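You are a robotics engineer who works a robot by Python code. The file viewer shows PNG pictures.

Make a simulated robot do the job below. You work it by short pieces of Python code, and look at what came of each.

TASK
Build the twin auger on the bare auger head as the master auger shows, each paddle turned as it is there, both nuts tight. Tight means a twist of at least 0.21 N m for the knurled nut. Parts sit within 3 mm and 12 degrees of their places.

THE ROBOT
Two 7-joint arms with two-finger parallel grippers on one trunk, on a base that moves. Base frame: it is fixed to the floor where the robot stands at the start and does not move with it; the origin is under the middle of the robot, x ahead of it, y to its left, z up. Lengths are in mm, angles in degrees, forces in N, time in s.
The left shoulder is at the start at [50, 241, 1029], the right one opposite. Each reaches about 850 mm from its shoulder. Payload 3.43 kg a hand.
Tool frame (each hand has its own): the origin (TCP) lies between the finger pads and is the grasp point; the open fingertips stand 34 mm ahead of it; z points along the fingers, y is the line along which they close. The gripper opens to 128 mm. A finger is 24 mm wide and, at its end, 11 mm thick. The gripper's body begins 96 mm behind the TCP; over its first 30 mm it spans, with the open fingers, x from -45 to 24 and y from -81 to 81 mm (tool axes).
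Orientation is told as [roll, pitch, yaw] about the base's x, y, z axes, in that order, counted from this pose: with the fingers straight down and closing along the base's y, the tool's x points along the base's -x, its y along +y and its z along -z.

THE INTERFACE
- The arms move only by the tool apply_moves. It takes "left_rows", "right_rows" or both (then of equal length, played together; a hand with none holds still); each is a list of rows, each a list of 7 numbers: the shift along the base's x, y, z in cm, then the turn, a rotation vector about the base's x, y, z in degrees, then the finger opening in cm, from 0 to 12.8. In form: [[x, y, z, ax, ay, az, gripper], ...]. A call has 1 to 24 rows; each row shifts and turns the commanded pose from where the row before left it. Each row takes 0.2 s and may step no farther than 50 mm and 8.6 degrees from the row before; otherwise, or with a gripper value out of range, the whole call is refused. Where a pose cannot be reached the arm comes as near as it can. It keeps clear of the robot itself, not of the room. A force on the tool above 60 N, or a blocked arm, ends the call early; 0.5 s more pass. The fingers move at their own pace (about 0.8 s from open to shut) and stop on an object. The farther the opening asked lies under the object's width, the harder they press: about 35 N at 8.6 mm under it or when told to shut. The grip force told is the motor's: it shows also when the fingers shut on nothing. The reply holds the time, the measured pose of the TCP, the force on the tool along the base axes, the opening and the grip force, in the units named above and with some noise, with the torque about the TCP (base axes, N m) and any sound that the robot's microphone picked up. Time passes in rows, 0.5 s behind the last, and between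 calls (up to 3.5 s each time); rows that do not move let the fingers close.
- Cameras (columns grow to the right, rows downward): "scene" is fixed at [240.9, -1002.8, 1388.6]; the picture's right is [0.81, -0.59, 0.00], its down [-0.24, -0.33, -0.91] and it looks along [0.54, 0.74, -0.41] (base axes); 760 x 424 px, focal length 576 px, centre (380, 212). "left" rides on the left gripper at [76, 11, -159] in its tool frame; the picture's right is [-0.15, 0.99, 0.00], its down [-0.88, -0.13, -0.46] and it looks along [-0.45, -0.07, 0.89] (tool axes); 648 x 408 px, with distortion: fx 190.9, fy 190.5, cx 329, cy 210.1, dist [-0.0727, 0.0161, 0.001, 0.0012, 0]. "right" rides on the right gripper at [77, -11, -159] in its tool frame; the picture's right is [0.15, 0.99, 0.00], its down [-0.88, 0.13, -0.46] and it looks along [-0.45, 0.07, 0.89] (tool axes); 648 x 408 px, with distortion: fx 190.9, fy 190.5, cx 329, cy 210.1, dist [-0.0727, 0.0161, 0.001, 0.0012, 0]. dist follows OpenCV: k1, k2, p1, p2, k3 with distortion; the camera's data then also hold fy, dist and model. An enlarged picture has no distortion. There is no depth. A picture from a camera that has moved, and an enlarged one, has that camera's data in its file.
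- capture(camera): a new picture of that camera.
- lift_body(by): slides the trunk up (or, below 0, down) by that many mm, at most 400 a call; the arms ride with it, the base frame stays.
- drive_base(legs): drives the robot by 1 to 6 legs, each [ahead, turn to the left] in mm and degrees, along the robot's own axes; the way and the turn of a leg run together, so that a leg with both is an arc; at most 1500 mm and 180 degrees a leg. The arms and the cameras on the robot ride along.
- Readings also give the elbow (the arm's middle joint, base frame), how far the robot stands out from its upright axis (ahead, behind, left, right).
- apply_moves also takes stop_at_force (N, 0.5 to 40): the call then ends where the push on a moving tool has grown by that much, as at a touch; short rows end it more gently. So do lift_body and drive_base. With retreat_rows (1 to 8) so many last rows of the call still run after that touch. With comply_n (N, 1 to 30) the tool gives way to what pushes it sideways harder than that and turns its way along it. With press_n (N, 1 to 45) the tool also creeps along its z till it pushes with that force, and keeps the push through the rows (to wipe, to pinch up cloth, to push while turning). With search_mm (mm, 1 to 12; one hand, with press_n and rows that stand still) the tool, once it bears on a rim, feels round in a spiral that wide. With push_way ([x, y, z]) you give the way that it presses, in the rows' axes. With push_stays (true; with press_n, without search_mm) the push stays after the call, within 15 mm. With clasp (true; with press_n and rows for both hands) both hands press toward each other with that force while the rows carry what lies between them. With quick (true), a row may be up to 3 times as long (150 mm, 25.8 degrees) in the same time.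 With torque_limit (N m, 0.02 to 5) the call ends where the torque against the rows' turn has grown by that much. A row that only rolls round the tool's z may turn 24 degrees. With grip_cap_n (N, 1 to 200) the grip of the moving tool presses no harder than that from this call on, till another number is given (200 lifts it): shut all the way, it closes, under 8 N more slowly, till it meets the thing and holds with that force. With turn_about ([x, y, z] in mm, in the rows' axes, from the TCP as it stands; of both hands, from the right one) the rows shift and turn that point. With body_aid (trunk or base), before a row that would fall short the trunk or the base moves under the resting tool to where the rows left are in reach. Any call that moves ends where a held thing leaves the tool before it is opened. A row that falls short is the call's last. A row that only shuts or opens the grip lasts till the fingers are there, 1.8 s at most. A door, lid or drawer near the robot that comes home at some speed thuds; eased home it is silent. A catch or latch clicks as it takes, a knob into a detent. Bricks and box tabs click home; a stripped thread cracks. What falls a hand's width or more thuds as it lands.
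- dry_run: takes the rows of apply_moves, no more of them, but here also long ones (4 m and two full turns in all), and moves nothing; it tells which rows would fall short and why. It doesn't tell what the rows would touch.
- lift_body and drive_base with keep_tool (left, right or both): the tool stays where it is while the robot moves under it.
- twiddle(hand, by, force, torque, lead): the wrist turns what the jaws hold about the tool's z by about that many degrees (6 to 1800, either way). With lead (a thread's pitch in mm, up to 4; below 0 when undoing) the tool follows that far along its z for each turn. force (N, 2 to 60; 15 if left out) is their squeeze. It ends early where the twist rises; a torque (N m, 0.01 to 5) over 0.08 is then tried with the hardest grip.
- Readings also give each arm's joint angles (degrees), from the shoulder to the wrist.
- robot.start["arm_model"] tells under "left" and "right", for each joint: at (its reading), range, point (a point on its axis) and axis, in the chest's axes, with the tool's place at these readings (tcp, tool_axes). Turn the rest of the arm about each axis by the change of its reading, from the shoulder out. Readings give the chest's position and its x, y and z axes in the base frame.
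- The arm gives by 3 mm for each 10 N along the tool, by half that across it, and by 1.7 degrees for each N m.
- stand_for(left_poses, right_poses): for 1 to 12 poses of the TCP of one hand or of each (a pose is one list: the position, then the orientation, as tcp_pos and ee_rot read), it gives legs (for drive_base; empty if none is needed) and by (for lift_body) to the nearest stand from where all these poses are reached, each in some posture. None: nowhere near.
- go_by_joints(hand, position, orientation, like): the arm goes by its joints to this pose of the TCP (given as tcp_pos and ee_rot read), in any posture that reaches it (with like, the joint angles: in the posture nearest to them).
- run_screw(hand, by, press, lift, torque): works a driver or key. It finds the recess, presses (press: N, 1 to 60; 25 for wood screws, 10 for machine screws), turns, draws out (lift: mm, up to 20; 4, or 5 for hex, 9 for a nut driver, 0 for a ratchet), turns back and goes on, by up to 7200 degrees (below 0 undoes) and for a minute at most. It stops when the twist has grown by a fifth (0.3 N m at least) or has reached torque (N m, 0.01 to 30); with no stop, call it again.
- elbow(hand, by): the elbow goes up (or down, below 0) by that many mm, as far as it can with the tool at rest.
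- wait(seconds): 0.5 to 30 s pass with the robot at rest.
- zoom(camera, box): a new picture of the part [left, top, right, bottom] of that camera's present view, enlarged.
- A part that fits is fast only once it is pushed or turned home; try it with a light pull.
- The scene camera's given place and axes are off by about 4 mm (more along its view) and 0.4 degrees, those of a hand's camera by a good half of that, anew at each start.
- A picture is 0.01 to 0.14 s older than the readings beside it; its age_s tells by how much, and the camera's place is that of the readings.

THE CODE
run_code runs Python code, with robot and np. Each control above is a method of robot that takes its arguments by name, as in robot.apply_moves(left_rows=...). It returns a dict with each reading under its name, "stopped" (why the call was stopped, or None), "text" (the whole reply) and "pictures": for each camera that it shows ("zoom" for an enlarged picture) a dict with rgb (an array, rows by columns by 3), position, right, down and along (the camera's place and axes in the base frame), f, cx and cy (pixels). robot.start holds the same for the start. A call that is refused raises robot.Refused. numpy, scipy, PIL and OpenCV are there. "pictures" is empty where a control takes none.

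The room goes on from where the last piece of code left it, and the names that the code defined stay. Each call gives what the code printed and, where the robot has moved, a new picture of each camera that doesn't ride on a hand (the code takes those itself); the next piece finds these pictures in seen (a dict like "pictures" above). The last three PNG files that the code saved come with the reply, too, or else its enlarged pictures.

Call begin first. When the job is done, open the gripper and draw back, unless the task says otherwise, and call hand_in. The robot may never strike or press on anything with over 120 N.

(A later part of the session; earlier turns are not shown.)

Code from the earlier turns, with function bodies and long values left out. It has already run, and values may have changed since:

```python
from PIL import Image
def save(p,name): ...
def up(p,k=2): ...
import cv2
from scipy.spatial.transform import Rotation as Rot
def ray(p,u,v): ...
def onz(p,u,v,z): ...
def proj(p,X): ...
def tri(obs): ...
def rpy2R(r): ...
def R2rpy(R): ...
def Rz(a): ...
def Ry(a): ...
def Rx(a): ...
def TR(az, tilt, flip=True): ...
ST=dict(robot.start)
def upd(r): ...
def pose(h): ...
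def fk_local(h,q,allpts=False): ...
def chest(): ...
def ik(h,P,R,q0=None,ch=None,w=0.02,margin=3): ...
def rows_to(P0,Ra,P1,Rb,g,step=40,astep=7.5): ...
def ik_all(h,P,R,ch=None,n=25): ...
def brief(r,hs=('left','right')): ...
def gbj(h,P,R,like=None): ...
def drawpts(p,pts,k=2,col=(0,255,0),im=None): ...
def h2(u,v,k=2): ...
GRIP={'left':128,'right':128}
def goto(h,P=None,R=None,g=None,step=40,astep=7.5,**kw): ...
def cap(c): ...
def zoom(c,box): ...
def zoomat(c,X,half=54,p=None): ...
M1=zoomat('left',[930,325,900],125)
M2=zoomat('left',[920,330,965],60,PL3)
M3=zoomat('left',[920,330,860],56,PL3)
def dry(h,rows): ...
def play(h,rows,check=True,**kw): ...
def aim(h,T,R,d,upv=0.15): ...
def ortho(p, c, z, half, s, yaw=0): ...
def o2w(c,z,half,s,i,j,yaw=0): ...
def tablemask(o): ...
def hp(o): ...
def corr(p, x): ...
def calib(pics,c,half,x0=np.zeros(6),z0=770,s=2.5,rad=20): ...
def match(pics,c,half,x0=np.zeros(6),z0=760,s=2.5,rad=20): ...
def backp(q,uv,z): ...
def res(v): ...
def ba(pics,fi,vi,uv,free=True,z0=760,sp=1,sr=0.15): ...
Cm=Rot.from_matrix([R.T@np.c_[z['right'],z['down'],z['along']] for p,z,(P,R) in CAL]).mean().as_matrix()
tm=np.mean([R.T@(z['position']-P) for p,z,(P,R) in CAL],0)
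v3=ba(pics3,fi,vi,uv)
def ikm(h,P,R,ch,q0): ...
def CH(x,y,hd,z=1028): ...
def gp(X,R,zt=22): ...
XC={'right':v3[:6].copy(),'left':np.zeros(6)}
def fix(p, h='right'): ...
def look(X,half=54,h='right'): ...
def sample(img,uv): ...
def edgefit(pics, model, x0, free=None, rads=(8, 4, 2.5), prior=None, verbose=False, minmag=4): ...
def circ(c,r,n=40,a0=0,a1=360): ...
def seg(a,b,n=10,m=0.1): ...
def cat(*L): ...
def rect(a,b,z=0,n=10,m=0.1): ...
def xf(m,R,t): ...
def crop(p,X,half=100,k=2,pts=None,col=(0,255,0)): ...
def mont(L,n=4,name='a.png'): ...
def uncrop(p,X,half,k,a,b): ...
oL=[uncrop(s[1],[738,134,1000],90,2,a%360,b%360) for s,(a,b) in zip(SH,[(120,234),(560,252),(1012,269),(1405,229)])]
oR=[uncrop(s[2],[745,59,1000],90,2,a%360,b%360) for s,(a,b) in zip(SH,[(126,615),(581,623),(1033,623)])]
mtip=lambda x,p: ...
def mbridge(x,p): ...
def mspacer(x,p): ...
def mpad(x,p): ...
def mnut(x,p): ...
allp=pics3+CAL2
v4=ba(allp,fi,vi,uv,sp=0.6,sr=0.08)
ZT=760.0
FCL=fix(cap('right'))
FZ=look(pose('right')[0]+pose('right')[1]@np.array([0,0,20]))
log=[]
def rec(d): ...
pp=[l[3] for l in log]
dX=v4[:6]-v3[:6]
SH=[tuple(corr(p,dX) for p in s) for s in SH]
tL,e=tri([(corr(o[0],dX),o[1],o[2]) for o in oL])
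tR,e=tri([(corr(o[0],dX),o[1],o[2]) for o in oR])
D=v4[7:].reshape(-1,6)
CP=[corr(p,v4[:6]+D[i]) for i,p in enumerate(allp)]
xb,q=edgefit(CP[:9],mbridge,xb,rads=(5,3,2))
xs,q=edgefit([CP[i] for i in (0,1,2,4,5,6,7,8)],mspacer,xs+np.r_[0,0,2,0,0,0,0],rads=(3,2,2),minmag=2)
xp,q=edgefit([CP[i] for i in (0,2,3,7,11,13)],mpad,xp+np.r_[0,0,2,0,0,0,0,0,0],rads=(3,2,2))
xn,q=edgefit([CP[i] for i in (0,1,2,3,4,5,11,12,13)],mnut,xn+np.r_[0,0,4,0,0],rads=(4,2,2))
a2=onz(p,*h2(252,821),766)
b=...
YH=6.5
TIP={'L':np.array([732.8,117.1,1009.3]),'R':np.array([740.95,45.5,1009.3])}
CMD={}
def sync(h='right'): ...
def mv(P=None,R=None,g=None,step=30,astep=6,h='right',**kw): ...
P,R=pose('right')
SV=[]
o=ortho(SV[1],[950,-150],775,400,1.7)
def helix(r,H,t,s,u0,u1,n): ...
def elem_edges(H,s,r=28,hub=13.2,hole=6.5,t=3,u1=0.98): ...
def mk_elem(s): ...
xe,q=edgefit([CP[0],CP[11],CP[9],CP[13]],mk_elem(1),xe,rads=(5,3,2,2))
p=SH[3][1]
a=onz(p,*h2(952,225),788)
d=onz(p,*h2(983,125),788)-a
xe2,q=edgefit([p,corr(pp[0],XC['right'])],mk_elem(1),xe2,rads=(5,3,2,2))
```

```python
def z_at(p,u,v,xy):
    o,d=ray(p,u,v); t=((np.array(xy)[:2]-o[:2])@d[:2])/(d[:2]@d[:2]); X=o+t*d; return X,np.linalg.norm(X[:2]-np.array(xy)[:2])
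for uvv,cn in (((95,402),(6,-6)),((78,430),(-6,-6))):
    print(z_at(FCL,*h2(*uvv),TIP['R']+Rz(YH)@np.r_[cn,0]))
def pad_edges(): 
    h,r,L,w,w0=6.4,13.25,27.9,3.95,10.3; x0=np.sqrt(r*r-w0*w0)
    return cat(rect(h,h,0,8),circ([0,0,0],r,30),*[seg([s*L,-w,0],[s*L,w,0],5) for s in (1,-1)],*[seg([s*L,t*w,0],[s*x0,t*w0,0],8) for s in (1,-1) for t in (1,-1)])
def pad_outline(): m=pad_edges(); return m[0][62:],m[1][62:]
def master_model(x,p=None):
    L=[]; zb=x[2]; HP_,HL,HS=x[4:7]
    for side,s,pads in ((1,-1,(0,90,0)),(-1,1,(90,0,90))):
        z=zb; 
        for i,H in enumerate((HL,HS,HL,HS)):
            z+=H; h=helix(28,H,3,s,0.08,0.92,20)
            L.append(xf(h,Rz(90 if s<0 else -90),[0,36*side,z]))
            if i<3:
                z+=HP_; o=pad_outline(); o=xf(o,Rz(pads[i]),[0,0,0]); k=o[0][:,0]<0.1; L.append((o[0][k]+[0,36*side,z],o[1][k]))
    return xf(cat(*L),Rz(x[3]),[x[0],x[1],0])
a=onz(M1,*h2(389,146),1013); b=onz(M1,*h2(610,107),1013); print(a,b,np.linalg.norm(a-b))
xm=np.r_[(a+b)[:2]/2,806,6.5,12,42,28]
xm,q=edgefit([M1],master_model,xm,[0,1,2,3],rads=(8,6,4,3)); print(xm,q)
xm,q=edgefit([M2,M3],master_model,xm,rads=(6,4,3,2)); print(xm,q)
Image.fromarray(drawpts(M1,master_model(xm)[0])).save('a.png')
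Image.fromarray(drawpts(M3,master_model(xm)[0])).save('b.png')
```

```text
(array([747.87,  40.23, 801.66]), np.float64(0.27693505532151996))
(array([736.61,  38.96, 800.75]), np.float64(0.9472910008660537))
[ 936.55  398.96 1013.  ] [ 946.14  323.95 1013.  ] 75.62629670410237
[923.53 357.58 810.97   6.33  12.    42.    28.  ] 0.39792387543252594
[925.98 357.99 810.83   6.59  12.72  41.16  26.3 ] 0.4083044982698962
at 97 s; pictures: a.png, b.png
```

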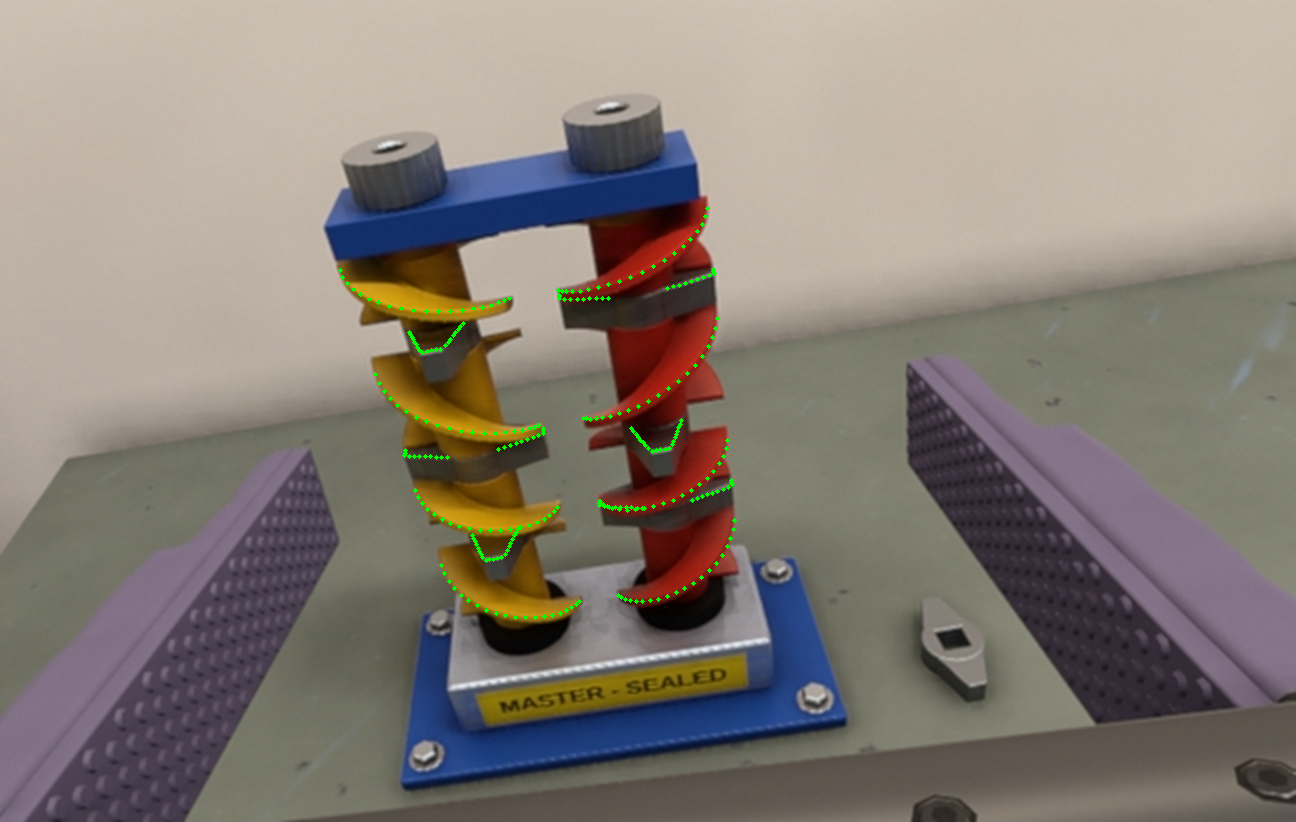

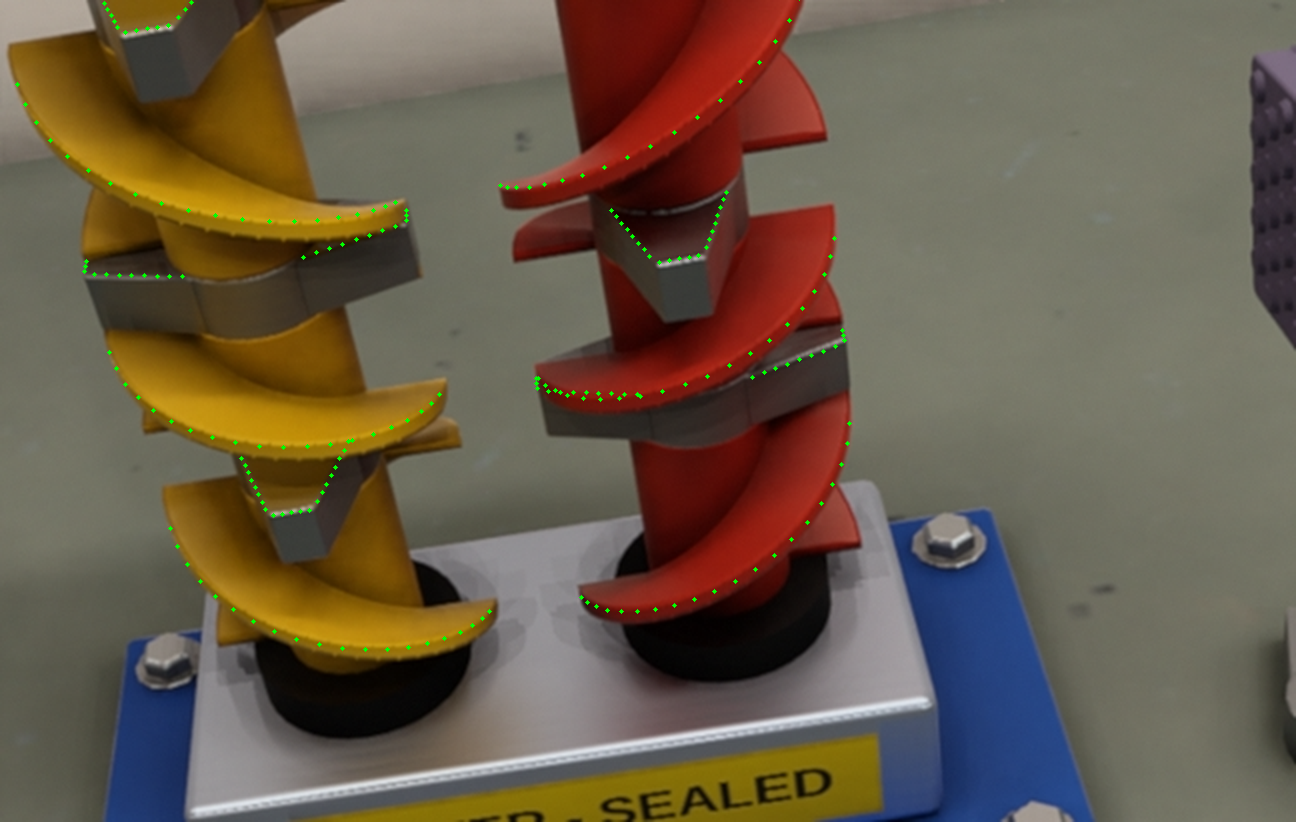

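```python
HH=dict(spacer=10,pad=12,YL=41.5,YS=27,RL=41.5,RS=27,nut=15,bush=16,bridge=12)
EDG=dict(spacer=cat(rect(6.5,6.5,0,8),circ([0,0,0],21,40)),pad=pad_edges(),
  YL=elem_edges(41.5,-1,28,13.3,6.4),YS=elem_edges(27,-1,28,13.3,6.4),RL=elem_edges(41.5,1,28,13.3,6.4),RS=elem_edges(27,1,28,13.3,6.4),
  nut=cat(circ([0,0,0],15.7,40),circ([0,0,0],5.7,20)),bush=cat(circ([0,0,0],5.5,20),circ([0,0,-12],15,30)),
  bridge=cat(rect(60,18,0,14),circ([36,0,0],10,24),circ([-36,0,0],10,24)))
SYM=dict(spacer=90,pad=180,YL=180,YS=180,RL=180,RS=180,nut=1,bush=1,bridge=180)
def pmodel(kind): return lambda x,p: xf(EDG[kind],Rz(x[3]),x[:3])
def coarse(p,kind,X,rad=12,yaw=None,yr=None):
    # search in a top view at the height of the part's top
    s=2.0; half=rad+70; o=cv2.GaussianBlur(ortho(p,X,X[2],half,s).astype(np.float32),(0,0),1.0)
    gx=cv2.Sobel(o,cv2.CV_32F,1,0)/8; gy=cv2.Sobel(o,cv2.CV_32F,0,1)/8
    yaws=np.arange(0,SYM[kind],4) if yaw is None else yaw+np.arange(-yr,yr+.1,3)
    g=np.arange(-int(rad*s),int(rad*s)+1); DI,DJ=np.meshgrid(g,g); best=(-1,)
    cam=np.array(p['position'])
    for a in yaws:
        P,T=xf(EDG[kind],Rz(a),X); f=lambda P:cam+(P-cam)*((X[2]-cam[2])/(P[:,2]-cam[2]))[:,None]
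        Q=f(P); T=f(P+0.1*T)-Q; T/=np.linalg.norm(T,axis=1)[:,None]
        i=np.round((X[1]-Q[:,1]+half)*s-.5).astype(int); j=np.round((X[0]-Q[:,0]+half)*s-.5).astype(int)
        nx,ny=T[:,0],-T[:,1]
        I=np.clip(i[:,None,None]+DI,0,o.shape[0]-1); J=np.clip(j[:,None,None]+DJ,0,o.shape[0]-1)
        m=np.linalg.norm(gx[J,I]*nx[:,None,None,None]+gy[J,I]*ny[:,None,None,None],axis=-1)
        sc=(m/(m+6)).mean(0); k=np.unravel_index(sc.argmax(),sc.shape)
        if sc[k]>best[0]: best=(sc[k],np.array([X[0]-DJ[k]/s,X[1]-DI[k]/s,X[2],a]))
    return best[1],best[0]
PARTS=dict(pad1=('pad',925,196,1),redS1=('RS',900,78,0),pad2=('pad',882,-34,0),pad3=('pad',782,-76,9),pad4=('pad',697,-72,9),blk1=('spacer',724,-143,9),yelS1=('YS',918,-122,0),pad5=('pad',1033,-132,0),
 yelL1=('YL',1048,-218,1),yelL2=('YL',1158,-279,2),yelS2=('YS',1117,-390,2),redS2=('RS',1250,-420,2),bush1=('bush',960,-241,1),nut1=('nut',894,-268,3),bridge=('bridge',855,-215,3),pad6=('pad',987,-355,1),blk2=('spacer',842,-383,3),redL1=('RL',745,-367,9),redL2=('RL',910,-478,3),bush2=('bush',1027,-479,3),nut2=('nut',738,-443,11))
PT={}; tiles=[]
for n,(k,x,y,vi_) in PARTS.items():
    p=SV[vi_] if vi_<9 else {'pad3':CP[13],'pad4':CP[11],'blk1':CP[0],'redL1':CP[11],'nut2':FCL}[n]
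    if n=='pad4': p=CP[7]
    X=np.array([x,y,ZT+HH[k]]); xx,sc=coarse(p,k,X,12)
    xx,q=edgefit([p],pmodel(k),xx,[0,1,3] if SYM[k]>1 else [0,1],rads=(2,1.5)); PT[n]=[k,xx]; print(n,xx,round(sc,2),round(q,2))
    hf=int(45*p['f']/np.linalg.norm(X-p['position'])); tiles.append(crop(p,xx[:3],hf,110/hf,pmodel(k)(xx,None)[0][::2]))
mont(tiles,6)
```

```text
pad1 [921.94 194.83 772.    10.92] 0.52 0.67
redS1 [901.68  79.81 787.   177.17] 0.63 0.9
pad2 [882.78 -34.49 772.   113.77] 0.65 0.81
pad3 [781.31 -76.16 772.   103.86] 0.78 0.95
pad4 [699.   -75.02 772.    19.15] 0.84 0.79
blk1 [ 724.07 -143.17  770.      2.27] 0.72 0.83
yelS1 [ 921.25 -123.53  787.     53.49] 0.68 0.95
pad5 [1034.54 -128.92  772.     87.06] 0.53 0.72
yelL1 [1043.1  -219.98  801.5    87.73] 0.66 0.95
yelL2 [1149.08 -275.64  801.5   108.18] 0.67 0.89
yelS2 [1112.42 -386.41  787.     31.89] 0.66 0.95
redS2 [1245.84 -415.21  787.     54.15] 0.51 0.85
bush1 [ 962.98 -240.2   776.      0.  ] 0.65 0.8
nut1 [ 893.32 -266.98  775.      0.  ] 0.81 1.0
bridge [ 856.88 -220.95  772.     20.15] 0.6 0.89
pad6 [ 988.92 -355.42  772.    128.04] 0.65 0.88
blk2 [ 842.11 -379.76  770.     53.8 ] 0.52 0.74
redL1 [ 744.45 -366.74  801.5   128.03] 0.78 0.9
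redL2 [ 906.48 -475.4   801.5    92.43] 0.61 0.87
bush2 [1027.71 -476.7   776.      0.  ] 0.63 0.54
nut2 [ 740.55 -445.66  775.      0.  ] 0.68 0.72
at 97 s; pictures: a.png
```

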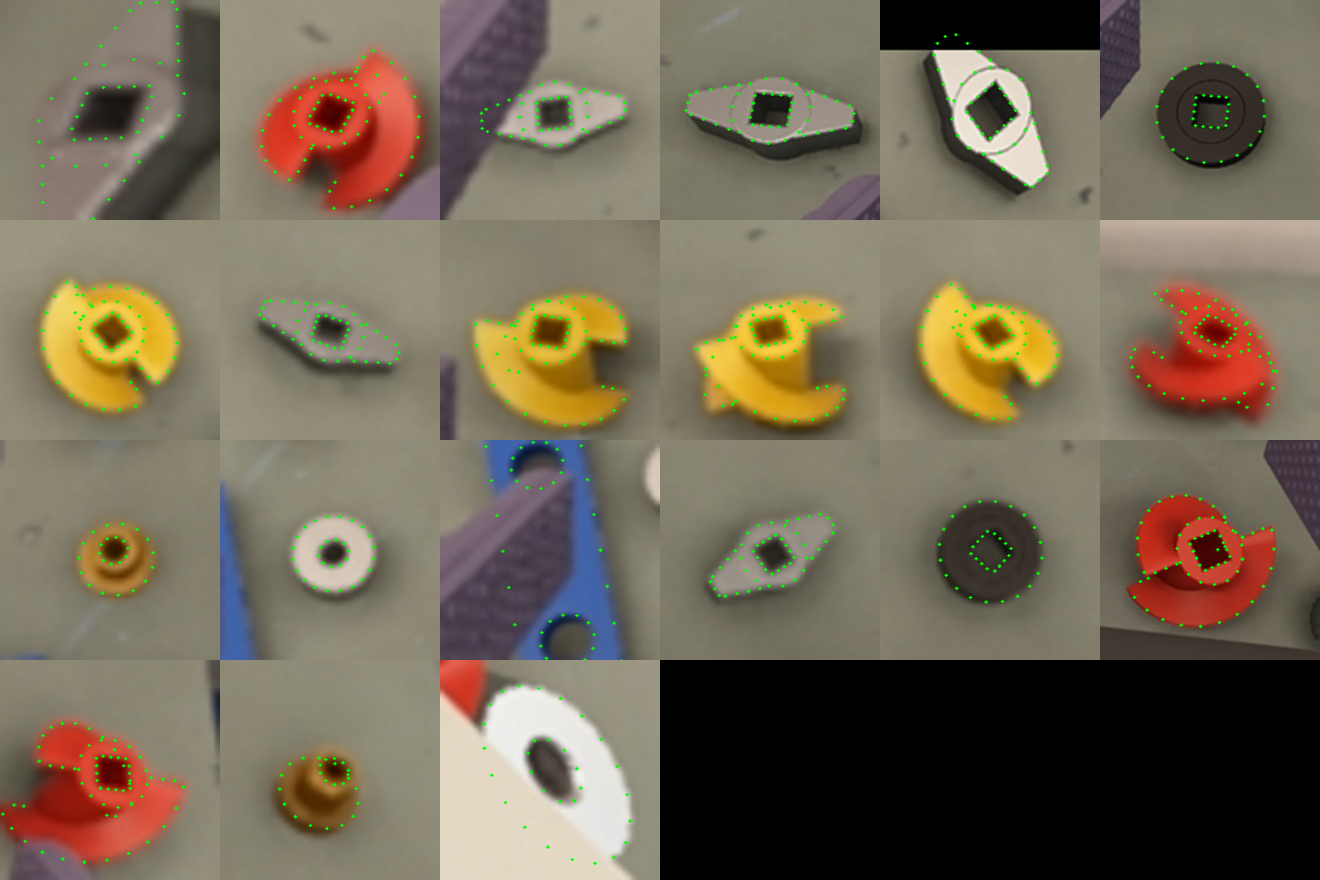

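```python
def boxpts(x0,x1,y0,y1,z0,z1,d=8):
    ax=[np.linspace(a,b,max(2,int(np.ceil(abs(b-a)/d))+1)) for a,b in ((x0,x1),(y0,y1),(z0,z1))]
    G=np.stack(np.meshgrid(*ax,indexing='ij'),-1); m=np.ones(G.shape[:3],bool); m[1:-1,1:-1,1:-1]=False; return G[m]
BODY=np.vstack([boxpts(-45,24,-81,81,-126,-96),boxpts(-60,35,-75,75,-175,-126,12),boxpts(66,112,-36,14,-205,-157,12),boxpts(40,80,-16,0,-205,-185,12)]+[circ([0,0,z],46,24)[0] for z in range(-285,-170,15)])
def fingerpts(g): 
    f=np.vstack([boxpts(-12,12,g/2,g/2+11,-3,34,6),boxpts(-13,13,g/2,g/2+19,-80,-3,7),boxpts(-16,16,g/2,g/2+20,-96,-80)]); return np.vstack([f,f*[1,-1,1]])
RAD=dict(spacer=21,pad=28,YL=28,YS=28,RL=28,RS=28,nut=16,bush=15,bridge=62)
STK={'L':800.8,'R':800.8}   # present tops of the stacks
HC=(TIP['L']+TIP['R'])/2; MC=np.array([926,358,0])
def sd_cyl(Q,c,r,z1):
    a=np.linalg.norm(Q[:,:2]-np.array(c)[:2],axis=1)-r; b=Q[:,2]-z1
    return np.minimum(np.maximum(a,b),0)+np.hypot(np.maximum(a,0),np.maximum(b,0))
def sd_box(Q,c,yaw,hx,hy,z1):
    L=(Q-np.r_[c[:2],0])@Rz(yaw); d=np.c_[abs(L[:,0])-hx,abs(L[:,1])-hy,L[:,2]-z1]
    return np.minimum(d.max(1),0)+np.linalg.norm(np.maximum(d,0),axis=1)
def obstacles(Q,skip=()):
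    o={'block':sd_box(Q,HC,YH,33,68,801),'plate':sd_box(Q,HC,YH,55,97,773),'master':sd_box(Q,MC,YH,33,68,1018),'mplate':sd_box(Q,MC,YH,55,97,773)}
    for s in 'LR':
        o['shaft'+s]=sd_cyl(Q,TIP[s],8.5,1010)
        if STK[s]>801: o['stack'+s]=sd_cyl(Q,TIP[s],28 if STK[s]>812 else 21,STK[s])
    for n,(k,x) in PT.items():
        o[n]=sd_box(Q,x,x[3],60,18,x[2]) if k=='bridge' else sd_box(Q,x,x[3],28,13,x[2]) if k=='pad' else sd_cyl(Q,x,RAD[k],x[2])
    return {k:v for k,v in o.items() if k not in skip}
def clear(P,R,g,q=None,ch=None,skip=(),h='right'):
    Q=np.vstack([BODY,fingerpts(g)])@R.T+P; rr=np.zeros(len(Q))
    if q is not None:
        c,C=chest() if ch is None else ch; pts=fk_local(h,q,True)[2]@C.T+c
        for a,b,r in ((pts[1],pts[3],58),(pts[3],pts[5],48),(pts[3],pts[3],75)):
            Q=np.vstack([Q,a+(b-a)*np.linspace(0,1,16)[:,None]]); rr=np.r_[rr,np.full(16,r)]
    o={k:(v-rr).min() for k,v in obstacles(Q,skip).items()}; k=min(o,key=o.get); return round(o[k]),k
def ahead(t): return 34*np.sin(np.radians(t))-12*np.cos(np.radians(t))
def low(t): return 34*np.cos(np.radians(t))+12*np.sin(np.radians(t))
def contact_h(kind,yaw,az):
    # height over the part's foot at which the pads meet a flight's rim
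    s=1 if kind[0]=='R' else -1; u=((-s*(az+90-yaw))%180)/180; return HH[kind]-1.5-(HH[kind]-3)*u
def grasp_pose(kind,x,az,tilt=45,clr=2.0):
    R=TR(az,tilt); zb=x[2]-HH[kind]; z=zb+clr+low(tilt); a=ahead(tilt)
    if kind[0] in 'YR': z=max(z,zb+contact_h(kind,x[3],az)+low(tilt)-15)
    return np.array([x[0]-a*np.cos(np.radians(az)),x[1]-a*np.sin(np.radians(az)),z]),R
def qguess(az): return np.array([100,45,-90,110,-110,70,70-az])
def opts(n,azs,tilt=45,ch=None,g=None):
    k,x=PT[n]; ch=chest() if ch is None else ch
    for az in azs:
        P,R=grasp_pose(k,x,az,tilt); q,m=ikm('right',P,R,ch,qguess(az))
        print(n,'az',az,'tilt',tilt,'margin',round(m),q.round().astype(int),clear(P,R,g or 2*RAD[k]+16,q if m>0 else None,ch,[n]))
opts('blk1',[2,22,80,92,112]); opts('blk2',[-25,-35,55,65])
```

```text
blk1 az 2 tilt 45 margin 4 [ 100   41 -116  140 -146   82  108] (17, 'pad4')
blk1 az 22 tilt 45 margin 3 [  75   61  -90  141 -146   66   68] (19, 'pad4')
blk1 az 80 tilt 45 margin 34 [ 83  66 -93 110 -63  48 -51] (26, 'pad4')
blk1 az 92 tilt 45 margin 43 [ 84  61 -94 101 -53  57 -67] (23, 'pad3')
blk1 az 112 tilt 45 margin 41 [ 87  50 -96  85 -46  74 -87] (22, 'pad3')
blk2 az -25 tilt 45 margin 24 [  99   64 -113  114 -140   69   91] (18, 'redL1')
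blk2 az -35 tilt 45 margin 26 [ 100   57 -114  112 -138   77  101] (13, 'redL1')
blk2 az 55 tilt 45 margin 56 [ 82  71 -91  75 -49  57 -67] (12, 'redL1')
blk2 az 65 tilt 45 margin 48 [ 83  66 -92  64 -44  67 -80] (18, 'redL1')
at 97 s; pictures: none, as the robot has not moved
```

```python
Cc=Cm@Rot.from_rotvec(np.radians(XC['right'][3:])).as_matrix(); tc=tm+Cm@XC['right'][:3]
def tcp_of(p):
    R=np.c_[p['right'],p['down'],p['along']]@Cc.T; return np.array(p['position'])-R@tc,R
Pz,Rz_=tcp_of(FZ)
t1=crop(FZ,Pz+Rz_@np.array([12,0,15]),150,1.5,[Pz+Rz_@np.array([12,y,z]) for y in (-11,0,11) for z in (34,20,0,-20)])
def pathcheck(P1,R1,g,skip=(),n=8):
    P0,Ra=CMD['right']; q=np.array(ST['right_joint angles']); rv=Rot.from_matrix(R1@Ra.T).as_rotvec(); worst=(999,'')
    n=int(max(2,np.linalg.norm(P1-P0)/20,np.degrees(np.linalg.norm(rv))/5))
    for a in np.linspace(0,1,n+1)[1:]:
        P=P0+(P1-P0)*a; R=Rot.from_rotvec(rv*a).as_matrix()@Ra; q,e,_=ik('right',P,R,q); worst=min(worst,clear(P,R,g,q,skip=skip))
    return worst
def smv(P=None,R=None,g=None,skip=(),need=8,**kw):
    P=CMD['right'][0] if P is None else np.array(P,float); R=CMD['right'][1] if R is None else R
    w=pathcheck(P,R,max(ST['right_finger_gap'],g or 0),skip)
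    if w[0]<need: raise RuntimeError('too near: %s'%(w,))
    return mv(P,R,g,**kw)
def tile(p,X,pts,mm=45,px=500):
    hf=int(mm*p['f']/((np.array(X)-p['position'])@p['along'])); return crop(p,X,hf,px/2/hf,pts)
def seepart(n,rad=6,yr=9):
    k,x=PT[n]; p=look(x[:3]-[0,0,HH[k]/3],54 if k!='bridge' else 80)
    xx,sc=coarse(p,k,x[:3],rad,x[3] if SYM[k]>1 else 0,yr if SYM[k]>1 else 0)
    xx,q=edgefit([p],pmodel(k),xx,[0,1,3] if SYM[k]>1 else [0,1],rads=(5,3,2),minmag=2.5)
    print(n,'seen',xx,'shift',xx-x,'score %.2f %.2f'%(sc,q))
    if q>0.45: PT[n][1]=xx
    return p,tile(p,xx[:3],pmodel(k)(xx,None)[0],45 if k!='bridge' else 70),q
def azof(R): return np.degrees(np.arctan2(-R[0,1],R[1,1]))-180 if np.degrees(np.arctan2(-R[0,1],R[1,1]))>0 else np.degrees(np.arctan2(-R[0,1],R[1,1]))+180
n='blk1'; P,R=grasp_pose(*PT[n],92)
r=smv(P+[0,0,130],R,g=64); r=smv(P+[0,0,45],step=15); brief(r,['right']); print(azof(R))
p,t2,q=seepart(n); mont([t1,t2])
```

```text
t 102.8 stop=None
 r P [724.2, -158.9, 840.6] rot [-0.1, 44.8, -88.1] F [-0.7, -0.5, -0.3] T [0.04, 0.0, -0.03] gap 64.7 gf 0.0 q [93, 61, -98, 102, -50, 60, -64]
91.99999999999999
blk1 seen [ 724.69 -143.07  770.      4.82] shift [0.62 0.1  0.   2.55] score 0.73 0.67
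at 103 s; pictures: scene, a.png
```

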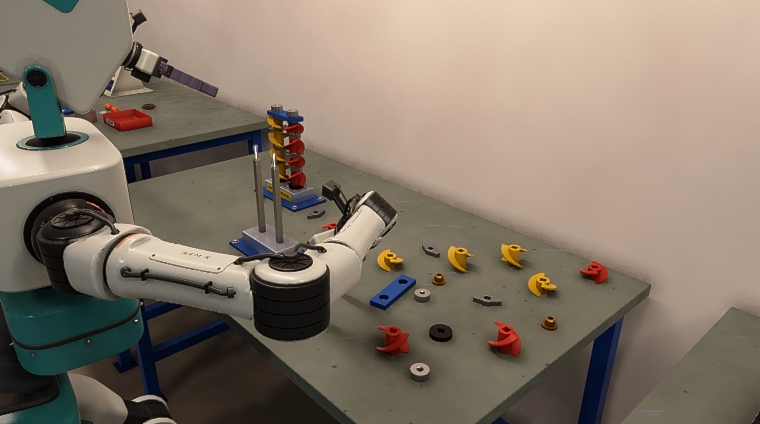

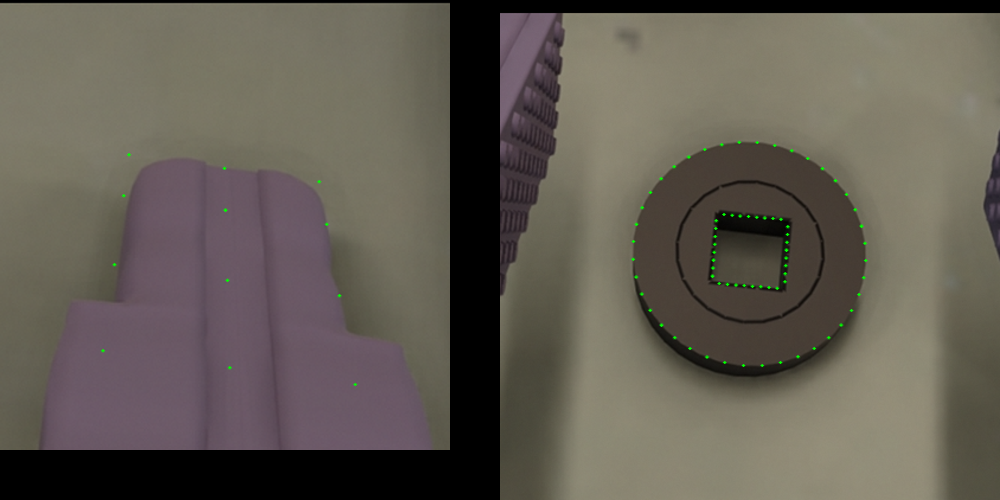

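```python
EDG['spacer']=cat(rect(7.0,7.0,0,8),circ([0,0,0],21,40))
YOFF=np.array([0,0.8,0])
def servo_delta(p,Pdes):
    Pe,Re=tcp_of(p); return Pdes-(Pe+Re@YOFF)
def down(dz,f=3,step=3,**kw):
    return mv(CMD['right'][0]-[0,0,dz],step=step,stop_at_force=f,**kw)
def shut(capn=15,n=5):
    GRIP['right']=0; return play('right',[[0,0,0,0,0,0,0]]*n,check=False,grip_cap_n=capn)
def openg(g,n=3):
    GRIP['right']=g; return play('right',[[0,0,0,0,0,0,g/10]]*n,check=False)
p,t1,q=seepart(n)
P,R=grasp_pose(*PT[n],92); d=servo_delta(p,P+[0,0,12]); print(d)
r=mv(CMD['right'][0]+d,step=6)
p,t2,q=seepart(n); P,R=grasp_pose(*PT[n],92); d=servo_delta(p,P); print(d,'cmd',CMD['right'][0],'est',tcp_of(p)[0])
mont([t1,t2])
```

```text
blk1 seen [ 724.72 -143.01  770.      2.69] shift [ 0.03  0.06  0.   -2.13] score 0.73 0.96
[  0.3    0.44 -34.23]
blk1 seen [ 726.4  -142.74  770.      1.81] shift [ 1.69  0.27  0.   -0.89] score 0.71 0.43
[ -0.51   0.4  -12.94] cmd [ 724.91 -158.27  805.3 ] est [ 724.97 -158.99  807.47]
at 106 s; pictures: scene, a.png
```

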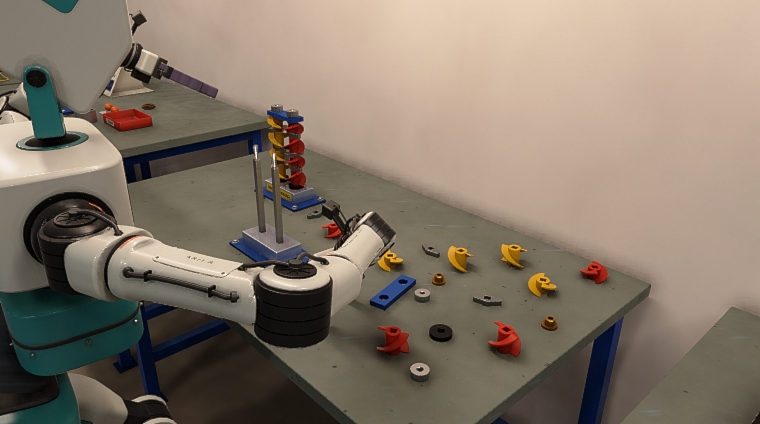

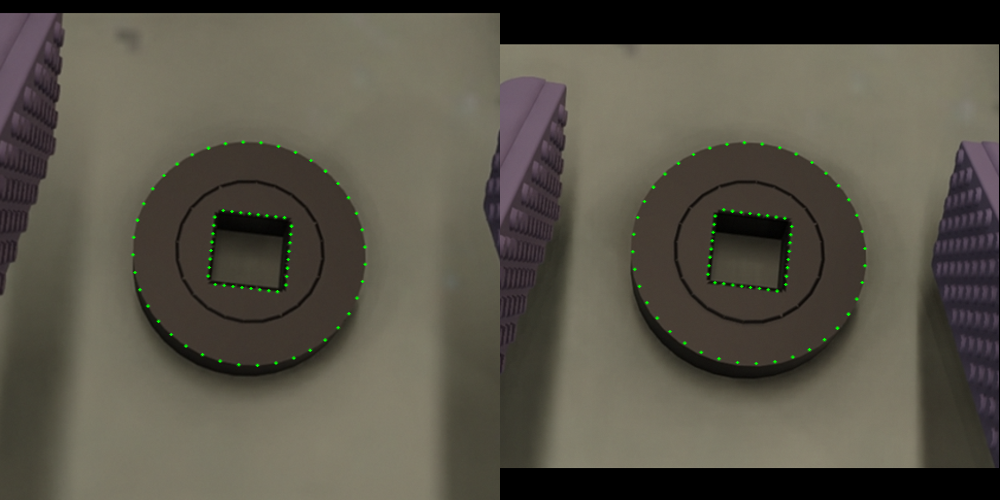

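```python
def seepart(n,rad=6,yr=9):
    k,x=PT[n]; z0=x[2]; p=look(x[:3]-[0,0,HH[k]/3],54 if k!='bridge' else 80)
    xx,sc=coarse(p,k,x[:3],rad,x[3] if SYM[k]>1 else 0,yr if SYM[k]>1 else 0)
    xx,q=edgefit([p],pmodel(k),xx,[0,1,2,3] if SYM[k]>1 else [0,1,2],rads=(5,3,2,2),minmag=2.5,prior=lambda y:np.array([(y[2]-z0)*0.5]))
    print(n,'seen',xx,'shift',xx-x,'score %.2f %.2f'%(sc,q))
    if q>0.45: PT[n][1]=np.r_[xx[:2],z0,xx[3]]
    return p,tile(p,xx[:3],pmodel(k)(xx,None)[0],45 if k!='bridge' else 70),q,xx
p,t1,q,xx=seepart(n)
P,R=grasp_pose('spacer',xx,92); d=servo_delta(p,P); print(d)
d[2]=max(d[2],-12)
r=mv(CMD['right'][0]+d,step=2,stop_at_force=3); brief(r,['right'])
p,t2,q,xx=seepart(n); print(servo_delta(p,grasp_pose('spacer',xx,92)[0]))
r=shut(); brief(r,['right'])
p,t3,q,xx=seepart(n)
mont([t1,t2,t3])
```

```text
blk1 seen [ 726.29 -143.95  772.6     2.68] shift [ 1.57 -0.95  2.6  -0.02] score 0.71 0.94
[  1.06  -0.54 -10.34]
t 107.9 stop=None
 r P [724.8, -158.7, 796.6] rot [-0.1, 44.9, -88.0] F [0.0, 0.3, -0.2] T [-0.04, 0.02, -0.06] gap 64.7 gf 0.1 q [89, 60, -101, 100, -50, 55, -69]
blk1 seen [ 724.29 -143.15  769.51    2.79] shift [-2.    0.81 -0.49  0.11] score 0.73 0.96
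[-0.94  0.04 -1.75]
t 110.5 stop=None
 r P [724.6, -158.5, 796.5] rot [0.0, 44.9, -88.0] F [0.4, 0.3, -0.4] T [-0.02, 0.0, 0.02] gap 41.3 gf 12.6 q [89, 60, -101, 100, -50, 55, -69]
blk1 seen [ 724.99 -143.24  770.18    2.8 ] shift [ 0.7  -0.09  0.18  0.01] score 0.72 0.92
at 111 s; pictures: scene, a.png
```

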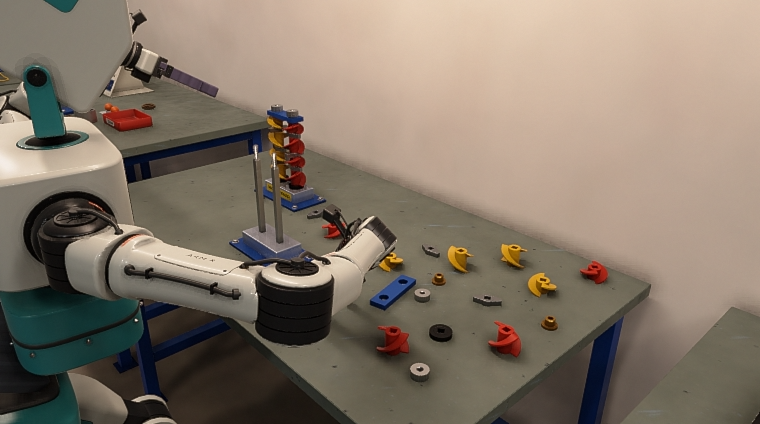

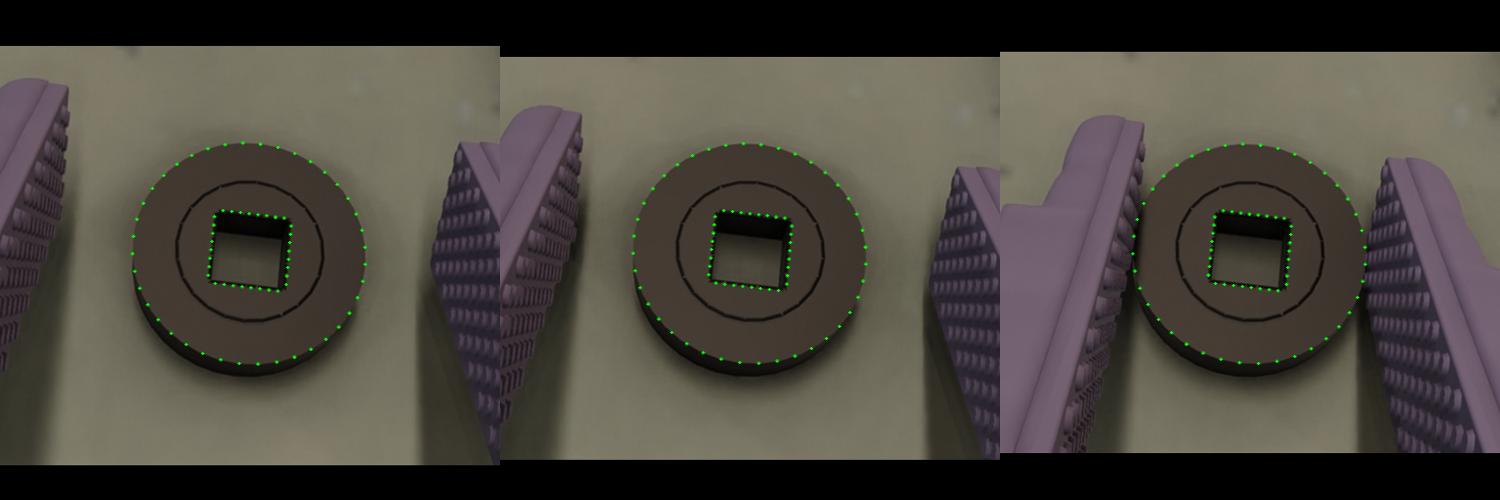

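```python
HOLD={}
def sethold(n,p,xx):
    Pe,Re=tcp_of(p); HOLD.clear(); HOLD.update(name=n,kind=PT[n][0],t=Re.T@(xx[:3]-Pe),R=Re.T@Rz(xx[3])); PT.pop(n)
def inhand(update=True,rads=(6,4,2,2),tiltprior=0.4):
    k=HOLD['kind']; P,R=pose('right'); p=look(P+R@HOLD['t']-[0,0,HH[k]/4],54 if k!='bridge' else 90); Pe,Re=tcp_of(p)
    X0=Pe+Re@HOLD['t']; Rp=Re@HOLD['R']; ay=Re[:,1]; ax=np.cross(ay,[0,0,1.]); ax/=np.linalg.norm(ax)
    piv=X0-Rp[:,2]*HH[k]/2
    def full(x):
        D=Rot.from_rotvec(np.radians(np.array([0,0,x[3]])+x[4]*ay+x[5]*ax)).as_matrix(); return piv+D@(X0-piv)+x[:3],D@Rp
    def m(x,p): X,Rr=full(x); return xf(EDG[k],Rr,X)
    x,q=edgefit([p],m,np.zeros(6),[0,1,2,3,4,5] if SYM[k]>1 else [0,1,2,4,5],rads=rads,minmag=2.5,prior=lambda y:np.array([y[2]*0.7,y[4]*tiltprior,y[5]*2*tiltprior]))
    X,Rr=full(x); print('in hand: change',x,'q %.2f'%q)
    if update and q>0.4: HOLD['t']=Re.T@(X-Pe); HOLD['R']=Re.T@Rr
    return p,tile(p,X,m(x,p)[0],45 if k!='bridge' else 75)
def hand_for(foot,yaw,az,level=True):
    # hand pose that puts the held part's foot centre at foot, turned to yaw (mod its symmetry), hand azimuth nearest az
    k=HOLD['kind']; R=CMD['right'][1]; R=Rz(az-azof(R))@R; Rp=R@HOLD['R']
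    if level:
        ax=np.cross(Rp[:,2],[0,0,1.]); R=Rot.from_rotvec(ax).as_matrix()@R; Rp=R@HOLD['R']
    if SYM[k]>1:
        y=np.degrees(np.arctan2(Rp[1,0],Rp[0,0])); S=SYM[k]; R=Rz((yaw-y+S/2)%S-S/2)@R
    f=HOLD['t']-HOLD['R'][:,2]*HH[k]
    return np.array(foot)-R@f,R
sethold(n,p,xx)
r=mv(CMD['right'][0]+[0,0,15],step=4); r=mv(CMD['right'][0]+[0,0,100],step=20); brief(r,['right'])
p,t1=inhand()
P,R=hand_for(TIP['R']+[0,0,25],YH,96); print(P,R2rpy(R),azof(R))
r=smv(np.r_[CMD['right'][0][:2],P[2]+15],R); r=smv(P+[0,0,15]); r=smv(P,step=8); brief(r,['right'])
p,t2=inhand(); mont([t1,t2]); up(look(TIP['R']+[0,20,0],100)).save('b.png')
```

```text
t 113.3 stop=None
 r P [727.5, -158.3, 909.9] rot [0.0, 44.9, -88.0] F [0.4, -0.5, -1.2] T [0.02, -0.04, -0.02] gap 41.3 gf 12.2 q [103, 60, -98, 100, -46, 66, -60]
in hand: change [ 0.08 -0.02 -0.04 -0.2   0.    0.56] q 0.86
[ 742.04   30.22 1069.85] [ -0.79  44.86 -84.69] 95.86937742858262
t 117.4 stop=None
 r P [742.5, 27.5, 1069.5] rot [-0.8, 44.8, -84.8] F [-0.1, 0.7, 0.0] T [0.0, -0.01, 0.01] gap 41.3 gf 12.7 q [116, 27, -91, 79, -39, 71, -42]
in hand: change [ 0.    0.03 -0.12  0.09  0.2  -0.03] q 0.88
at 117 s; pictures: scene, a.png, b.png
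```

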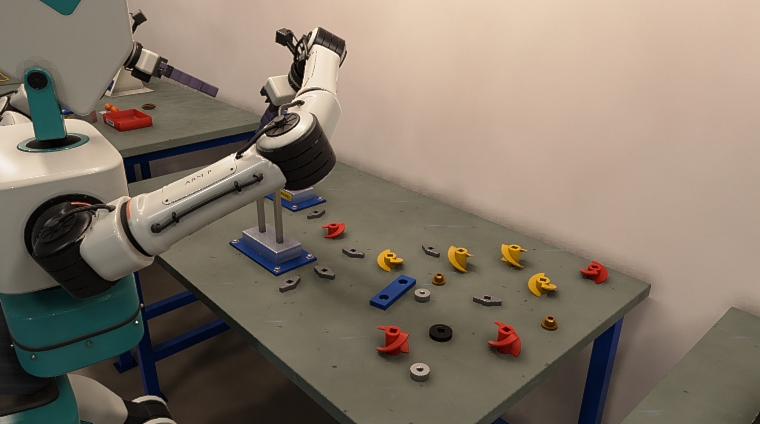

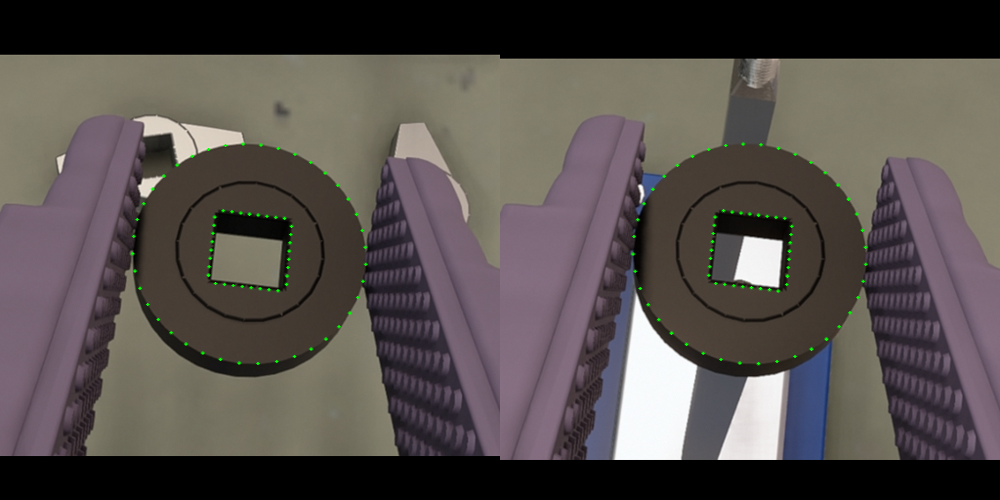

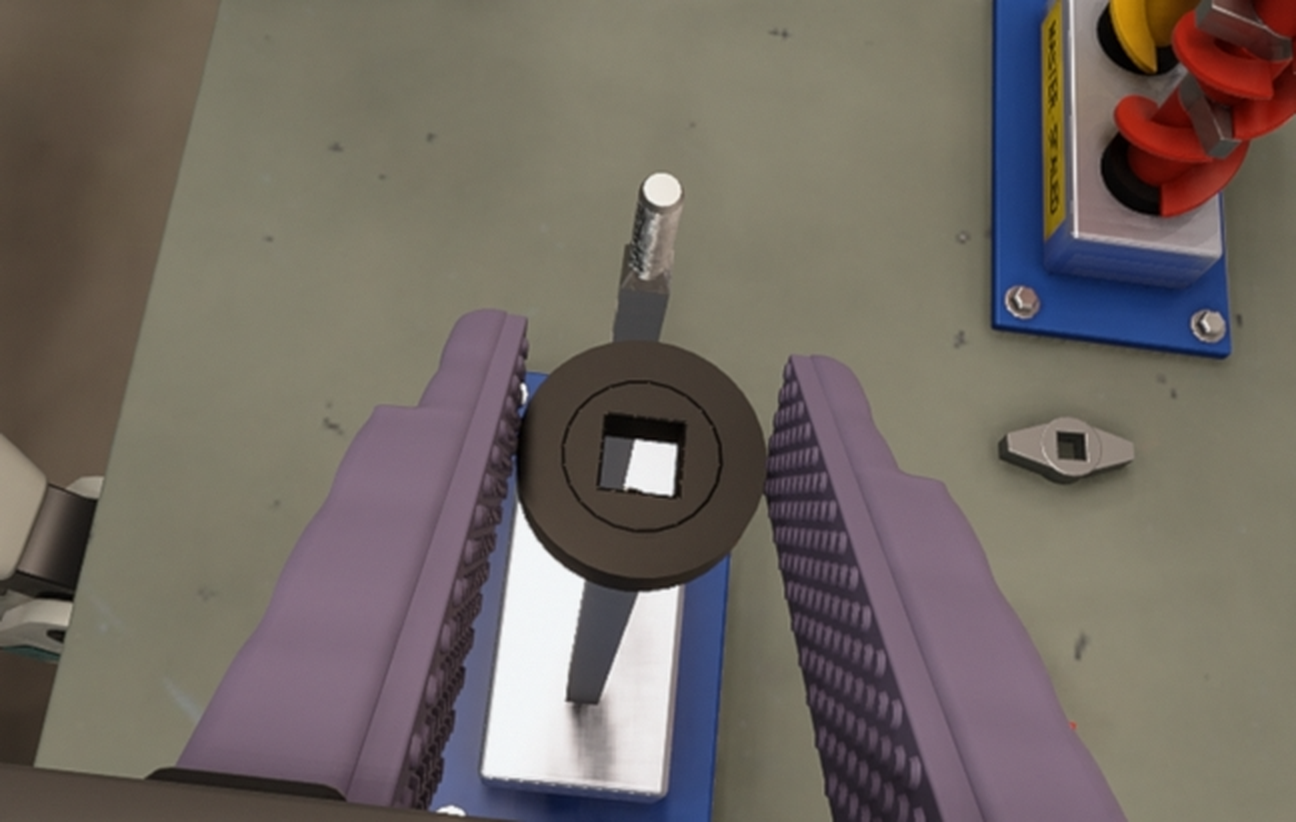

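```python
TIPE=circ([0,0,0],4.0,32)
def findtip(p,X,rad=4):
    EDG['tip']=TIPE; SYM['tip']=1
    xx,sc=coarse(p,'tip',np.array(X),rad,0,0)
    xx,q=edgefit([p],pmodel('tip'),xx,[0,1],rads=(2.5,2,2))
    return xx[:3],q
def head_err(s):
    # where the held part's foot is against the tip of shaft s, measured by way of the other tip
    o='L' if s=='R' else 'R'; p=look(TIP[o]); Pe,Re=tcp_of(p)
    X,q=findtip(p,TIP[o]); off=X-TIP[o]
    f=Pe+Re@(HOLD['t']-HOLD['R'][:,2]*HH[HOLD['kind']]); e=f-off-TIP[s]; Rp=Re@HOLD['R']
    print('foot-tip',e,'(tip offset',off[:2],'q %.2f)'%q,'yaw %.1f'%np.degrees(np.arctan2(Rp[1,0],Rp[0,0])),'lean',np.degrees(Rp[:2,2]))
    return e,tile(p,X,TIPE[0]+X,15,250),q
T_=[]
for hgt in (6,6):
    e,t,q=head_err('R'); T_.append(t)
    r=mv(CMD['right'][0]+np.array([0,0,hgt])-e,step=4)
e,t,q=head_err('R'); T_.append(t); p,t=inhand(); T_.append(t)
mont(T_)
```

```text
foot-tip [-0.52 -2.13 25.34] (tip offset [ 0.65 -0.44] q 1.00) yaw 6.5 lean [ 0.1  -0.18]
foot-tip [-0.27  0.46  5.3 ] (tip offset [-0.06 -0.24] q 1.00) yaw 6.5 lean [ 0.06 -0.15]
foot-tip [0.5  0.21 6.22] (tip offset [0.59 0.18] q 1.00) yaw 6.6 lean [ 0.18 -0.12]
in hand: change [-0.02  0.09 -0.14 -0.04 -0.06  0.09] q 0.82
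at 119 s; pictures: scene, a.png
```

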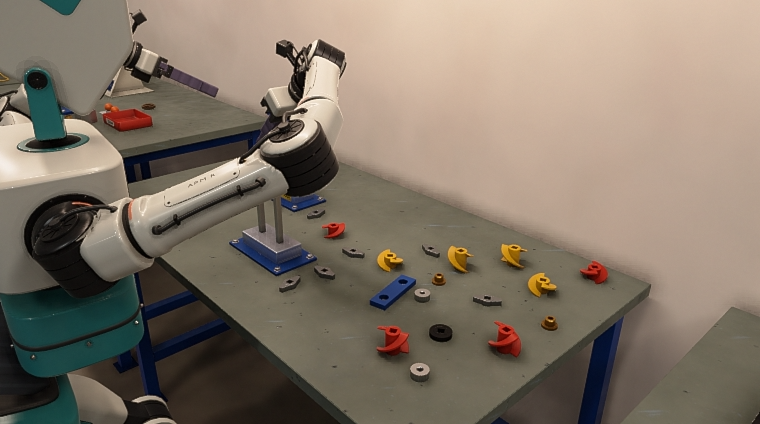

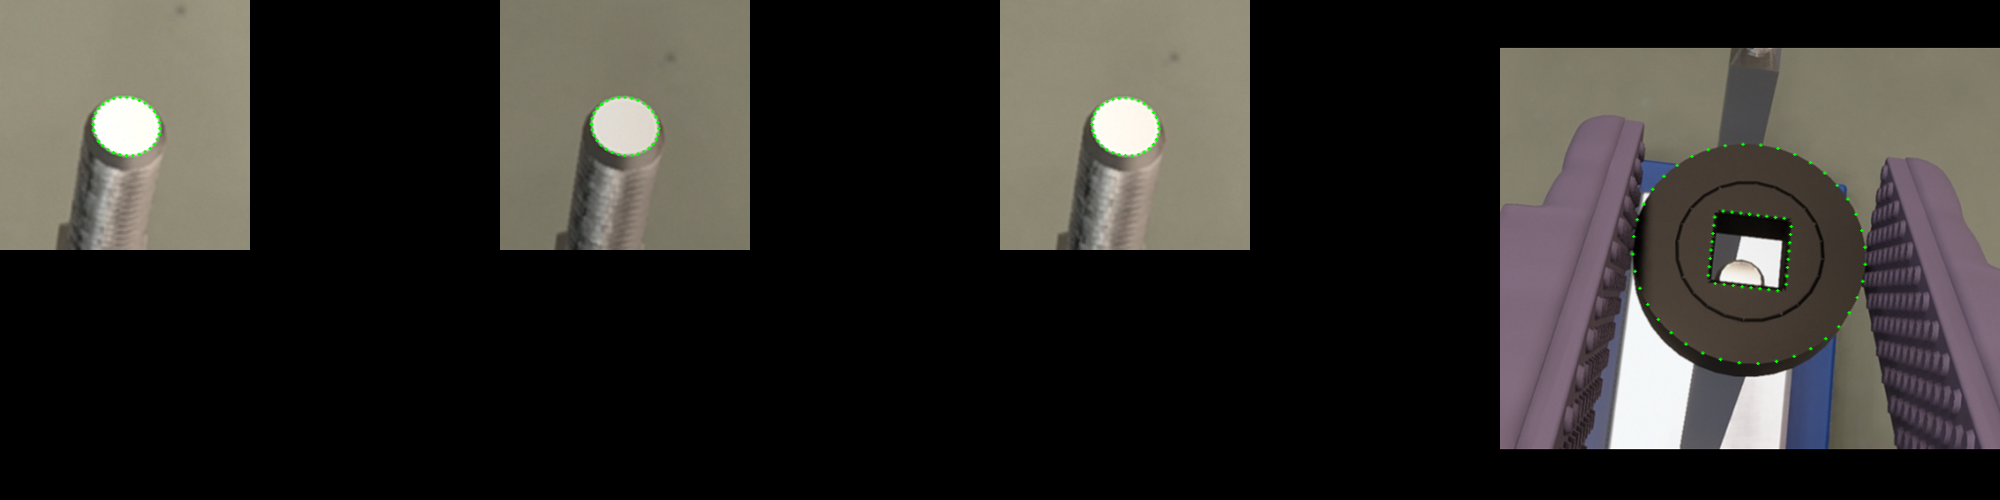

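```python
def footz():
    P,R=CMD['right']; return (P+R@(HOLD['t']-HOLD['R'][:,2]*HH[HOLD['kind']]))[2]
def Fm(t=0.6):
    r=upd(robot.wait(seconds=t)); return np.array(r['right_contact_force']),np.array(r['right_wrist_torque'])
F0,T0=Fm(1); print(F0,T0,footz())
T_=[]
r=down(16); brief(r,['right']); e,t,q=head_err('R'); p,t=inhand(); T_.append(t)
X,q=findtip(p,TIP['R']); Pe,Re=tcp_of(p); print('own tip - top centre',X-(Pe+Re@HOLD['t']),q)
r=down(20); print(Fm(),footz()); e,t,q=head_err('R')
r=down(14,f=4,step=2); print(Fm(),footz()); e,t,q=head_err('R'); p,t=inhand(); T_.append(t)
mont(T_)
```

```text
[0.7 0.3 0.3] [ 0.    0.03 -0.01] 1015.4047415262972
t 121.8 stop=None
 r P [742.9, 31.3, 1037.2] rot [-0.9, 44.8, -84.8] F [0.4, 0.4, -0.3] T [0.02, 0.01, 0.04] gap 41.3 gf 12.7 q [114, 28, -93, 82, -40, 67, -43]
foot-tip [ 0.17  0.32 -8.5 ] (tip offset [0.57 1.05] q 1.00) yaw 6.5 lean [-0.02 -0.08]
in hand: change [-0.    0.01  0.04 -0.04 -0.05  0.13] q 0.83
own tip - top centre [-0.13 -0.42 -1.54] 1.0
(array([ 0.1, -0.5, -0.2]), array([-0.02,  0.  ,  0.02])) 979.4416377717336
foot-tip [  0.48   0.69 -30.33] (tip offset [ 0.08 -0.18] q 1.00) yaw 6.4 lean [-0.18 -0.12]
(array([-1.1, -3.4,  0.3]), array([-0.06,  0.01,  0.02])) 965.4416377717336
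foot-tip [  0.03   0.84 -44.32] (tip offset [ 0.35 -0.21] q 1.00) yaw 6.5 lean [-0.14  0.03]
in hand: change [ 0.01 -0.01 -0.11 -0.14 -0.19 -0.08] q 0.83
at 127 s; pictures: scene, a.png
```

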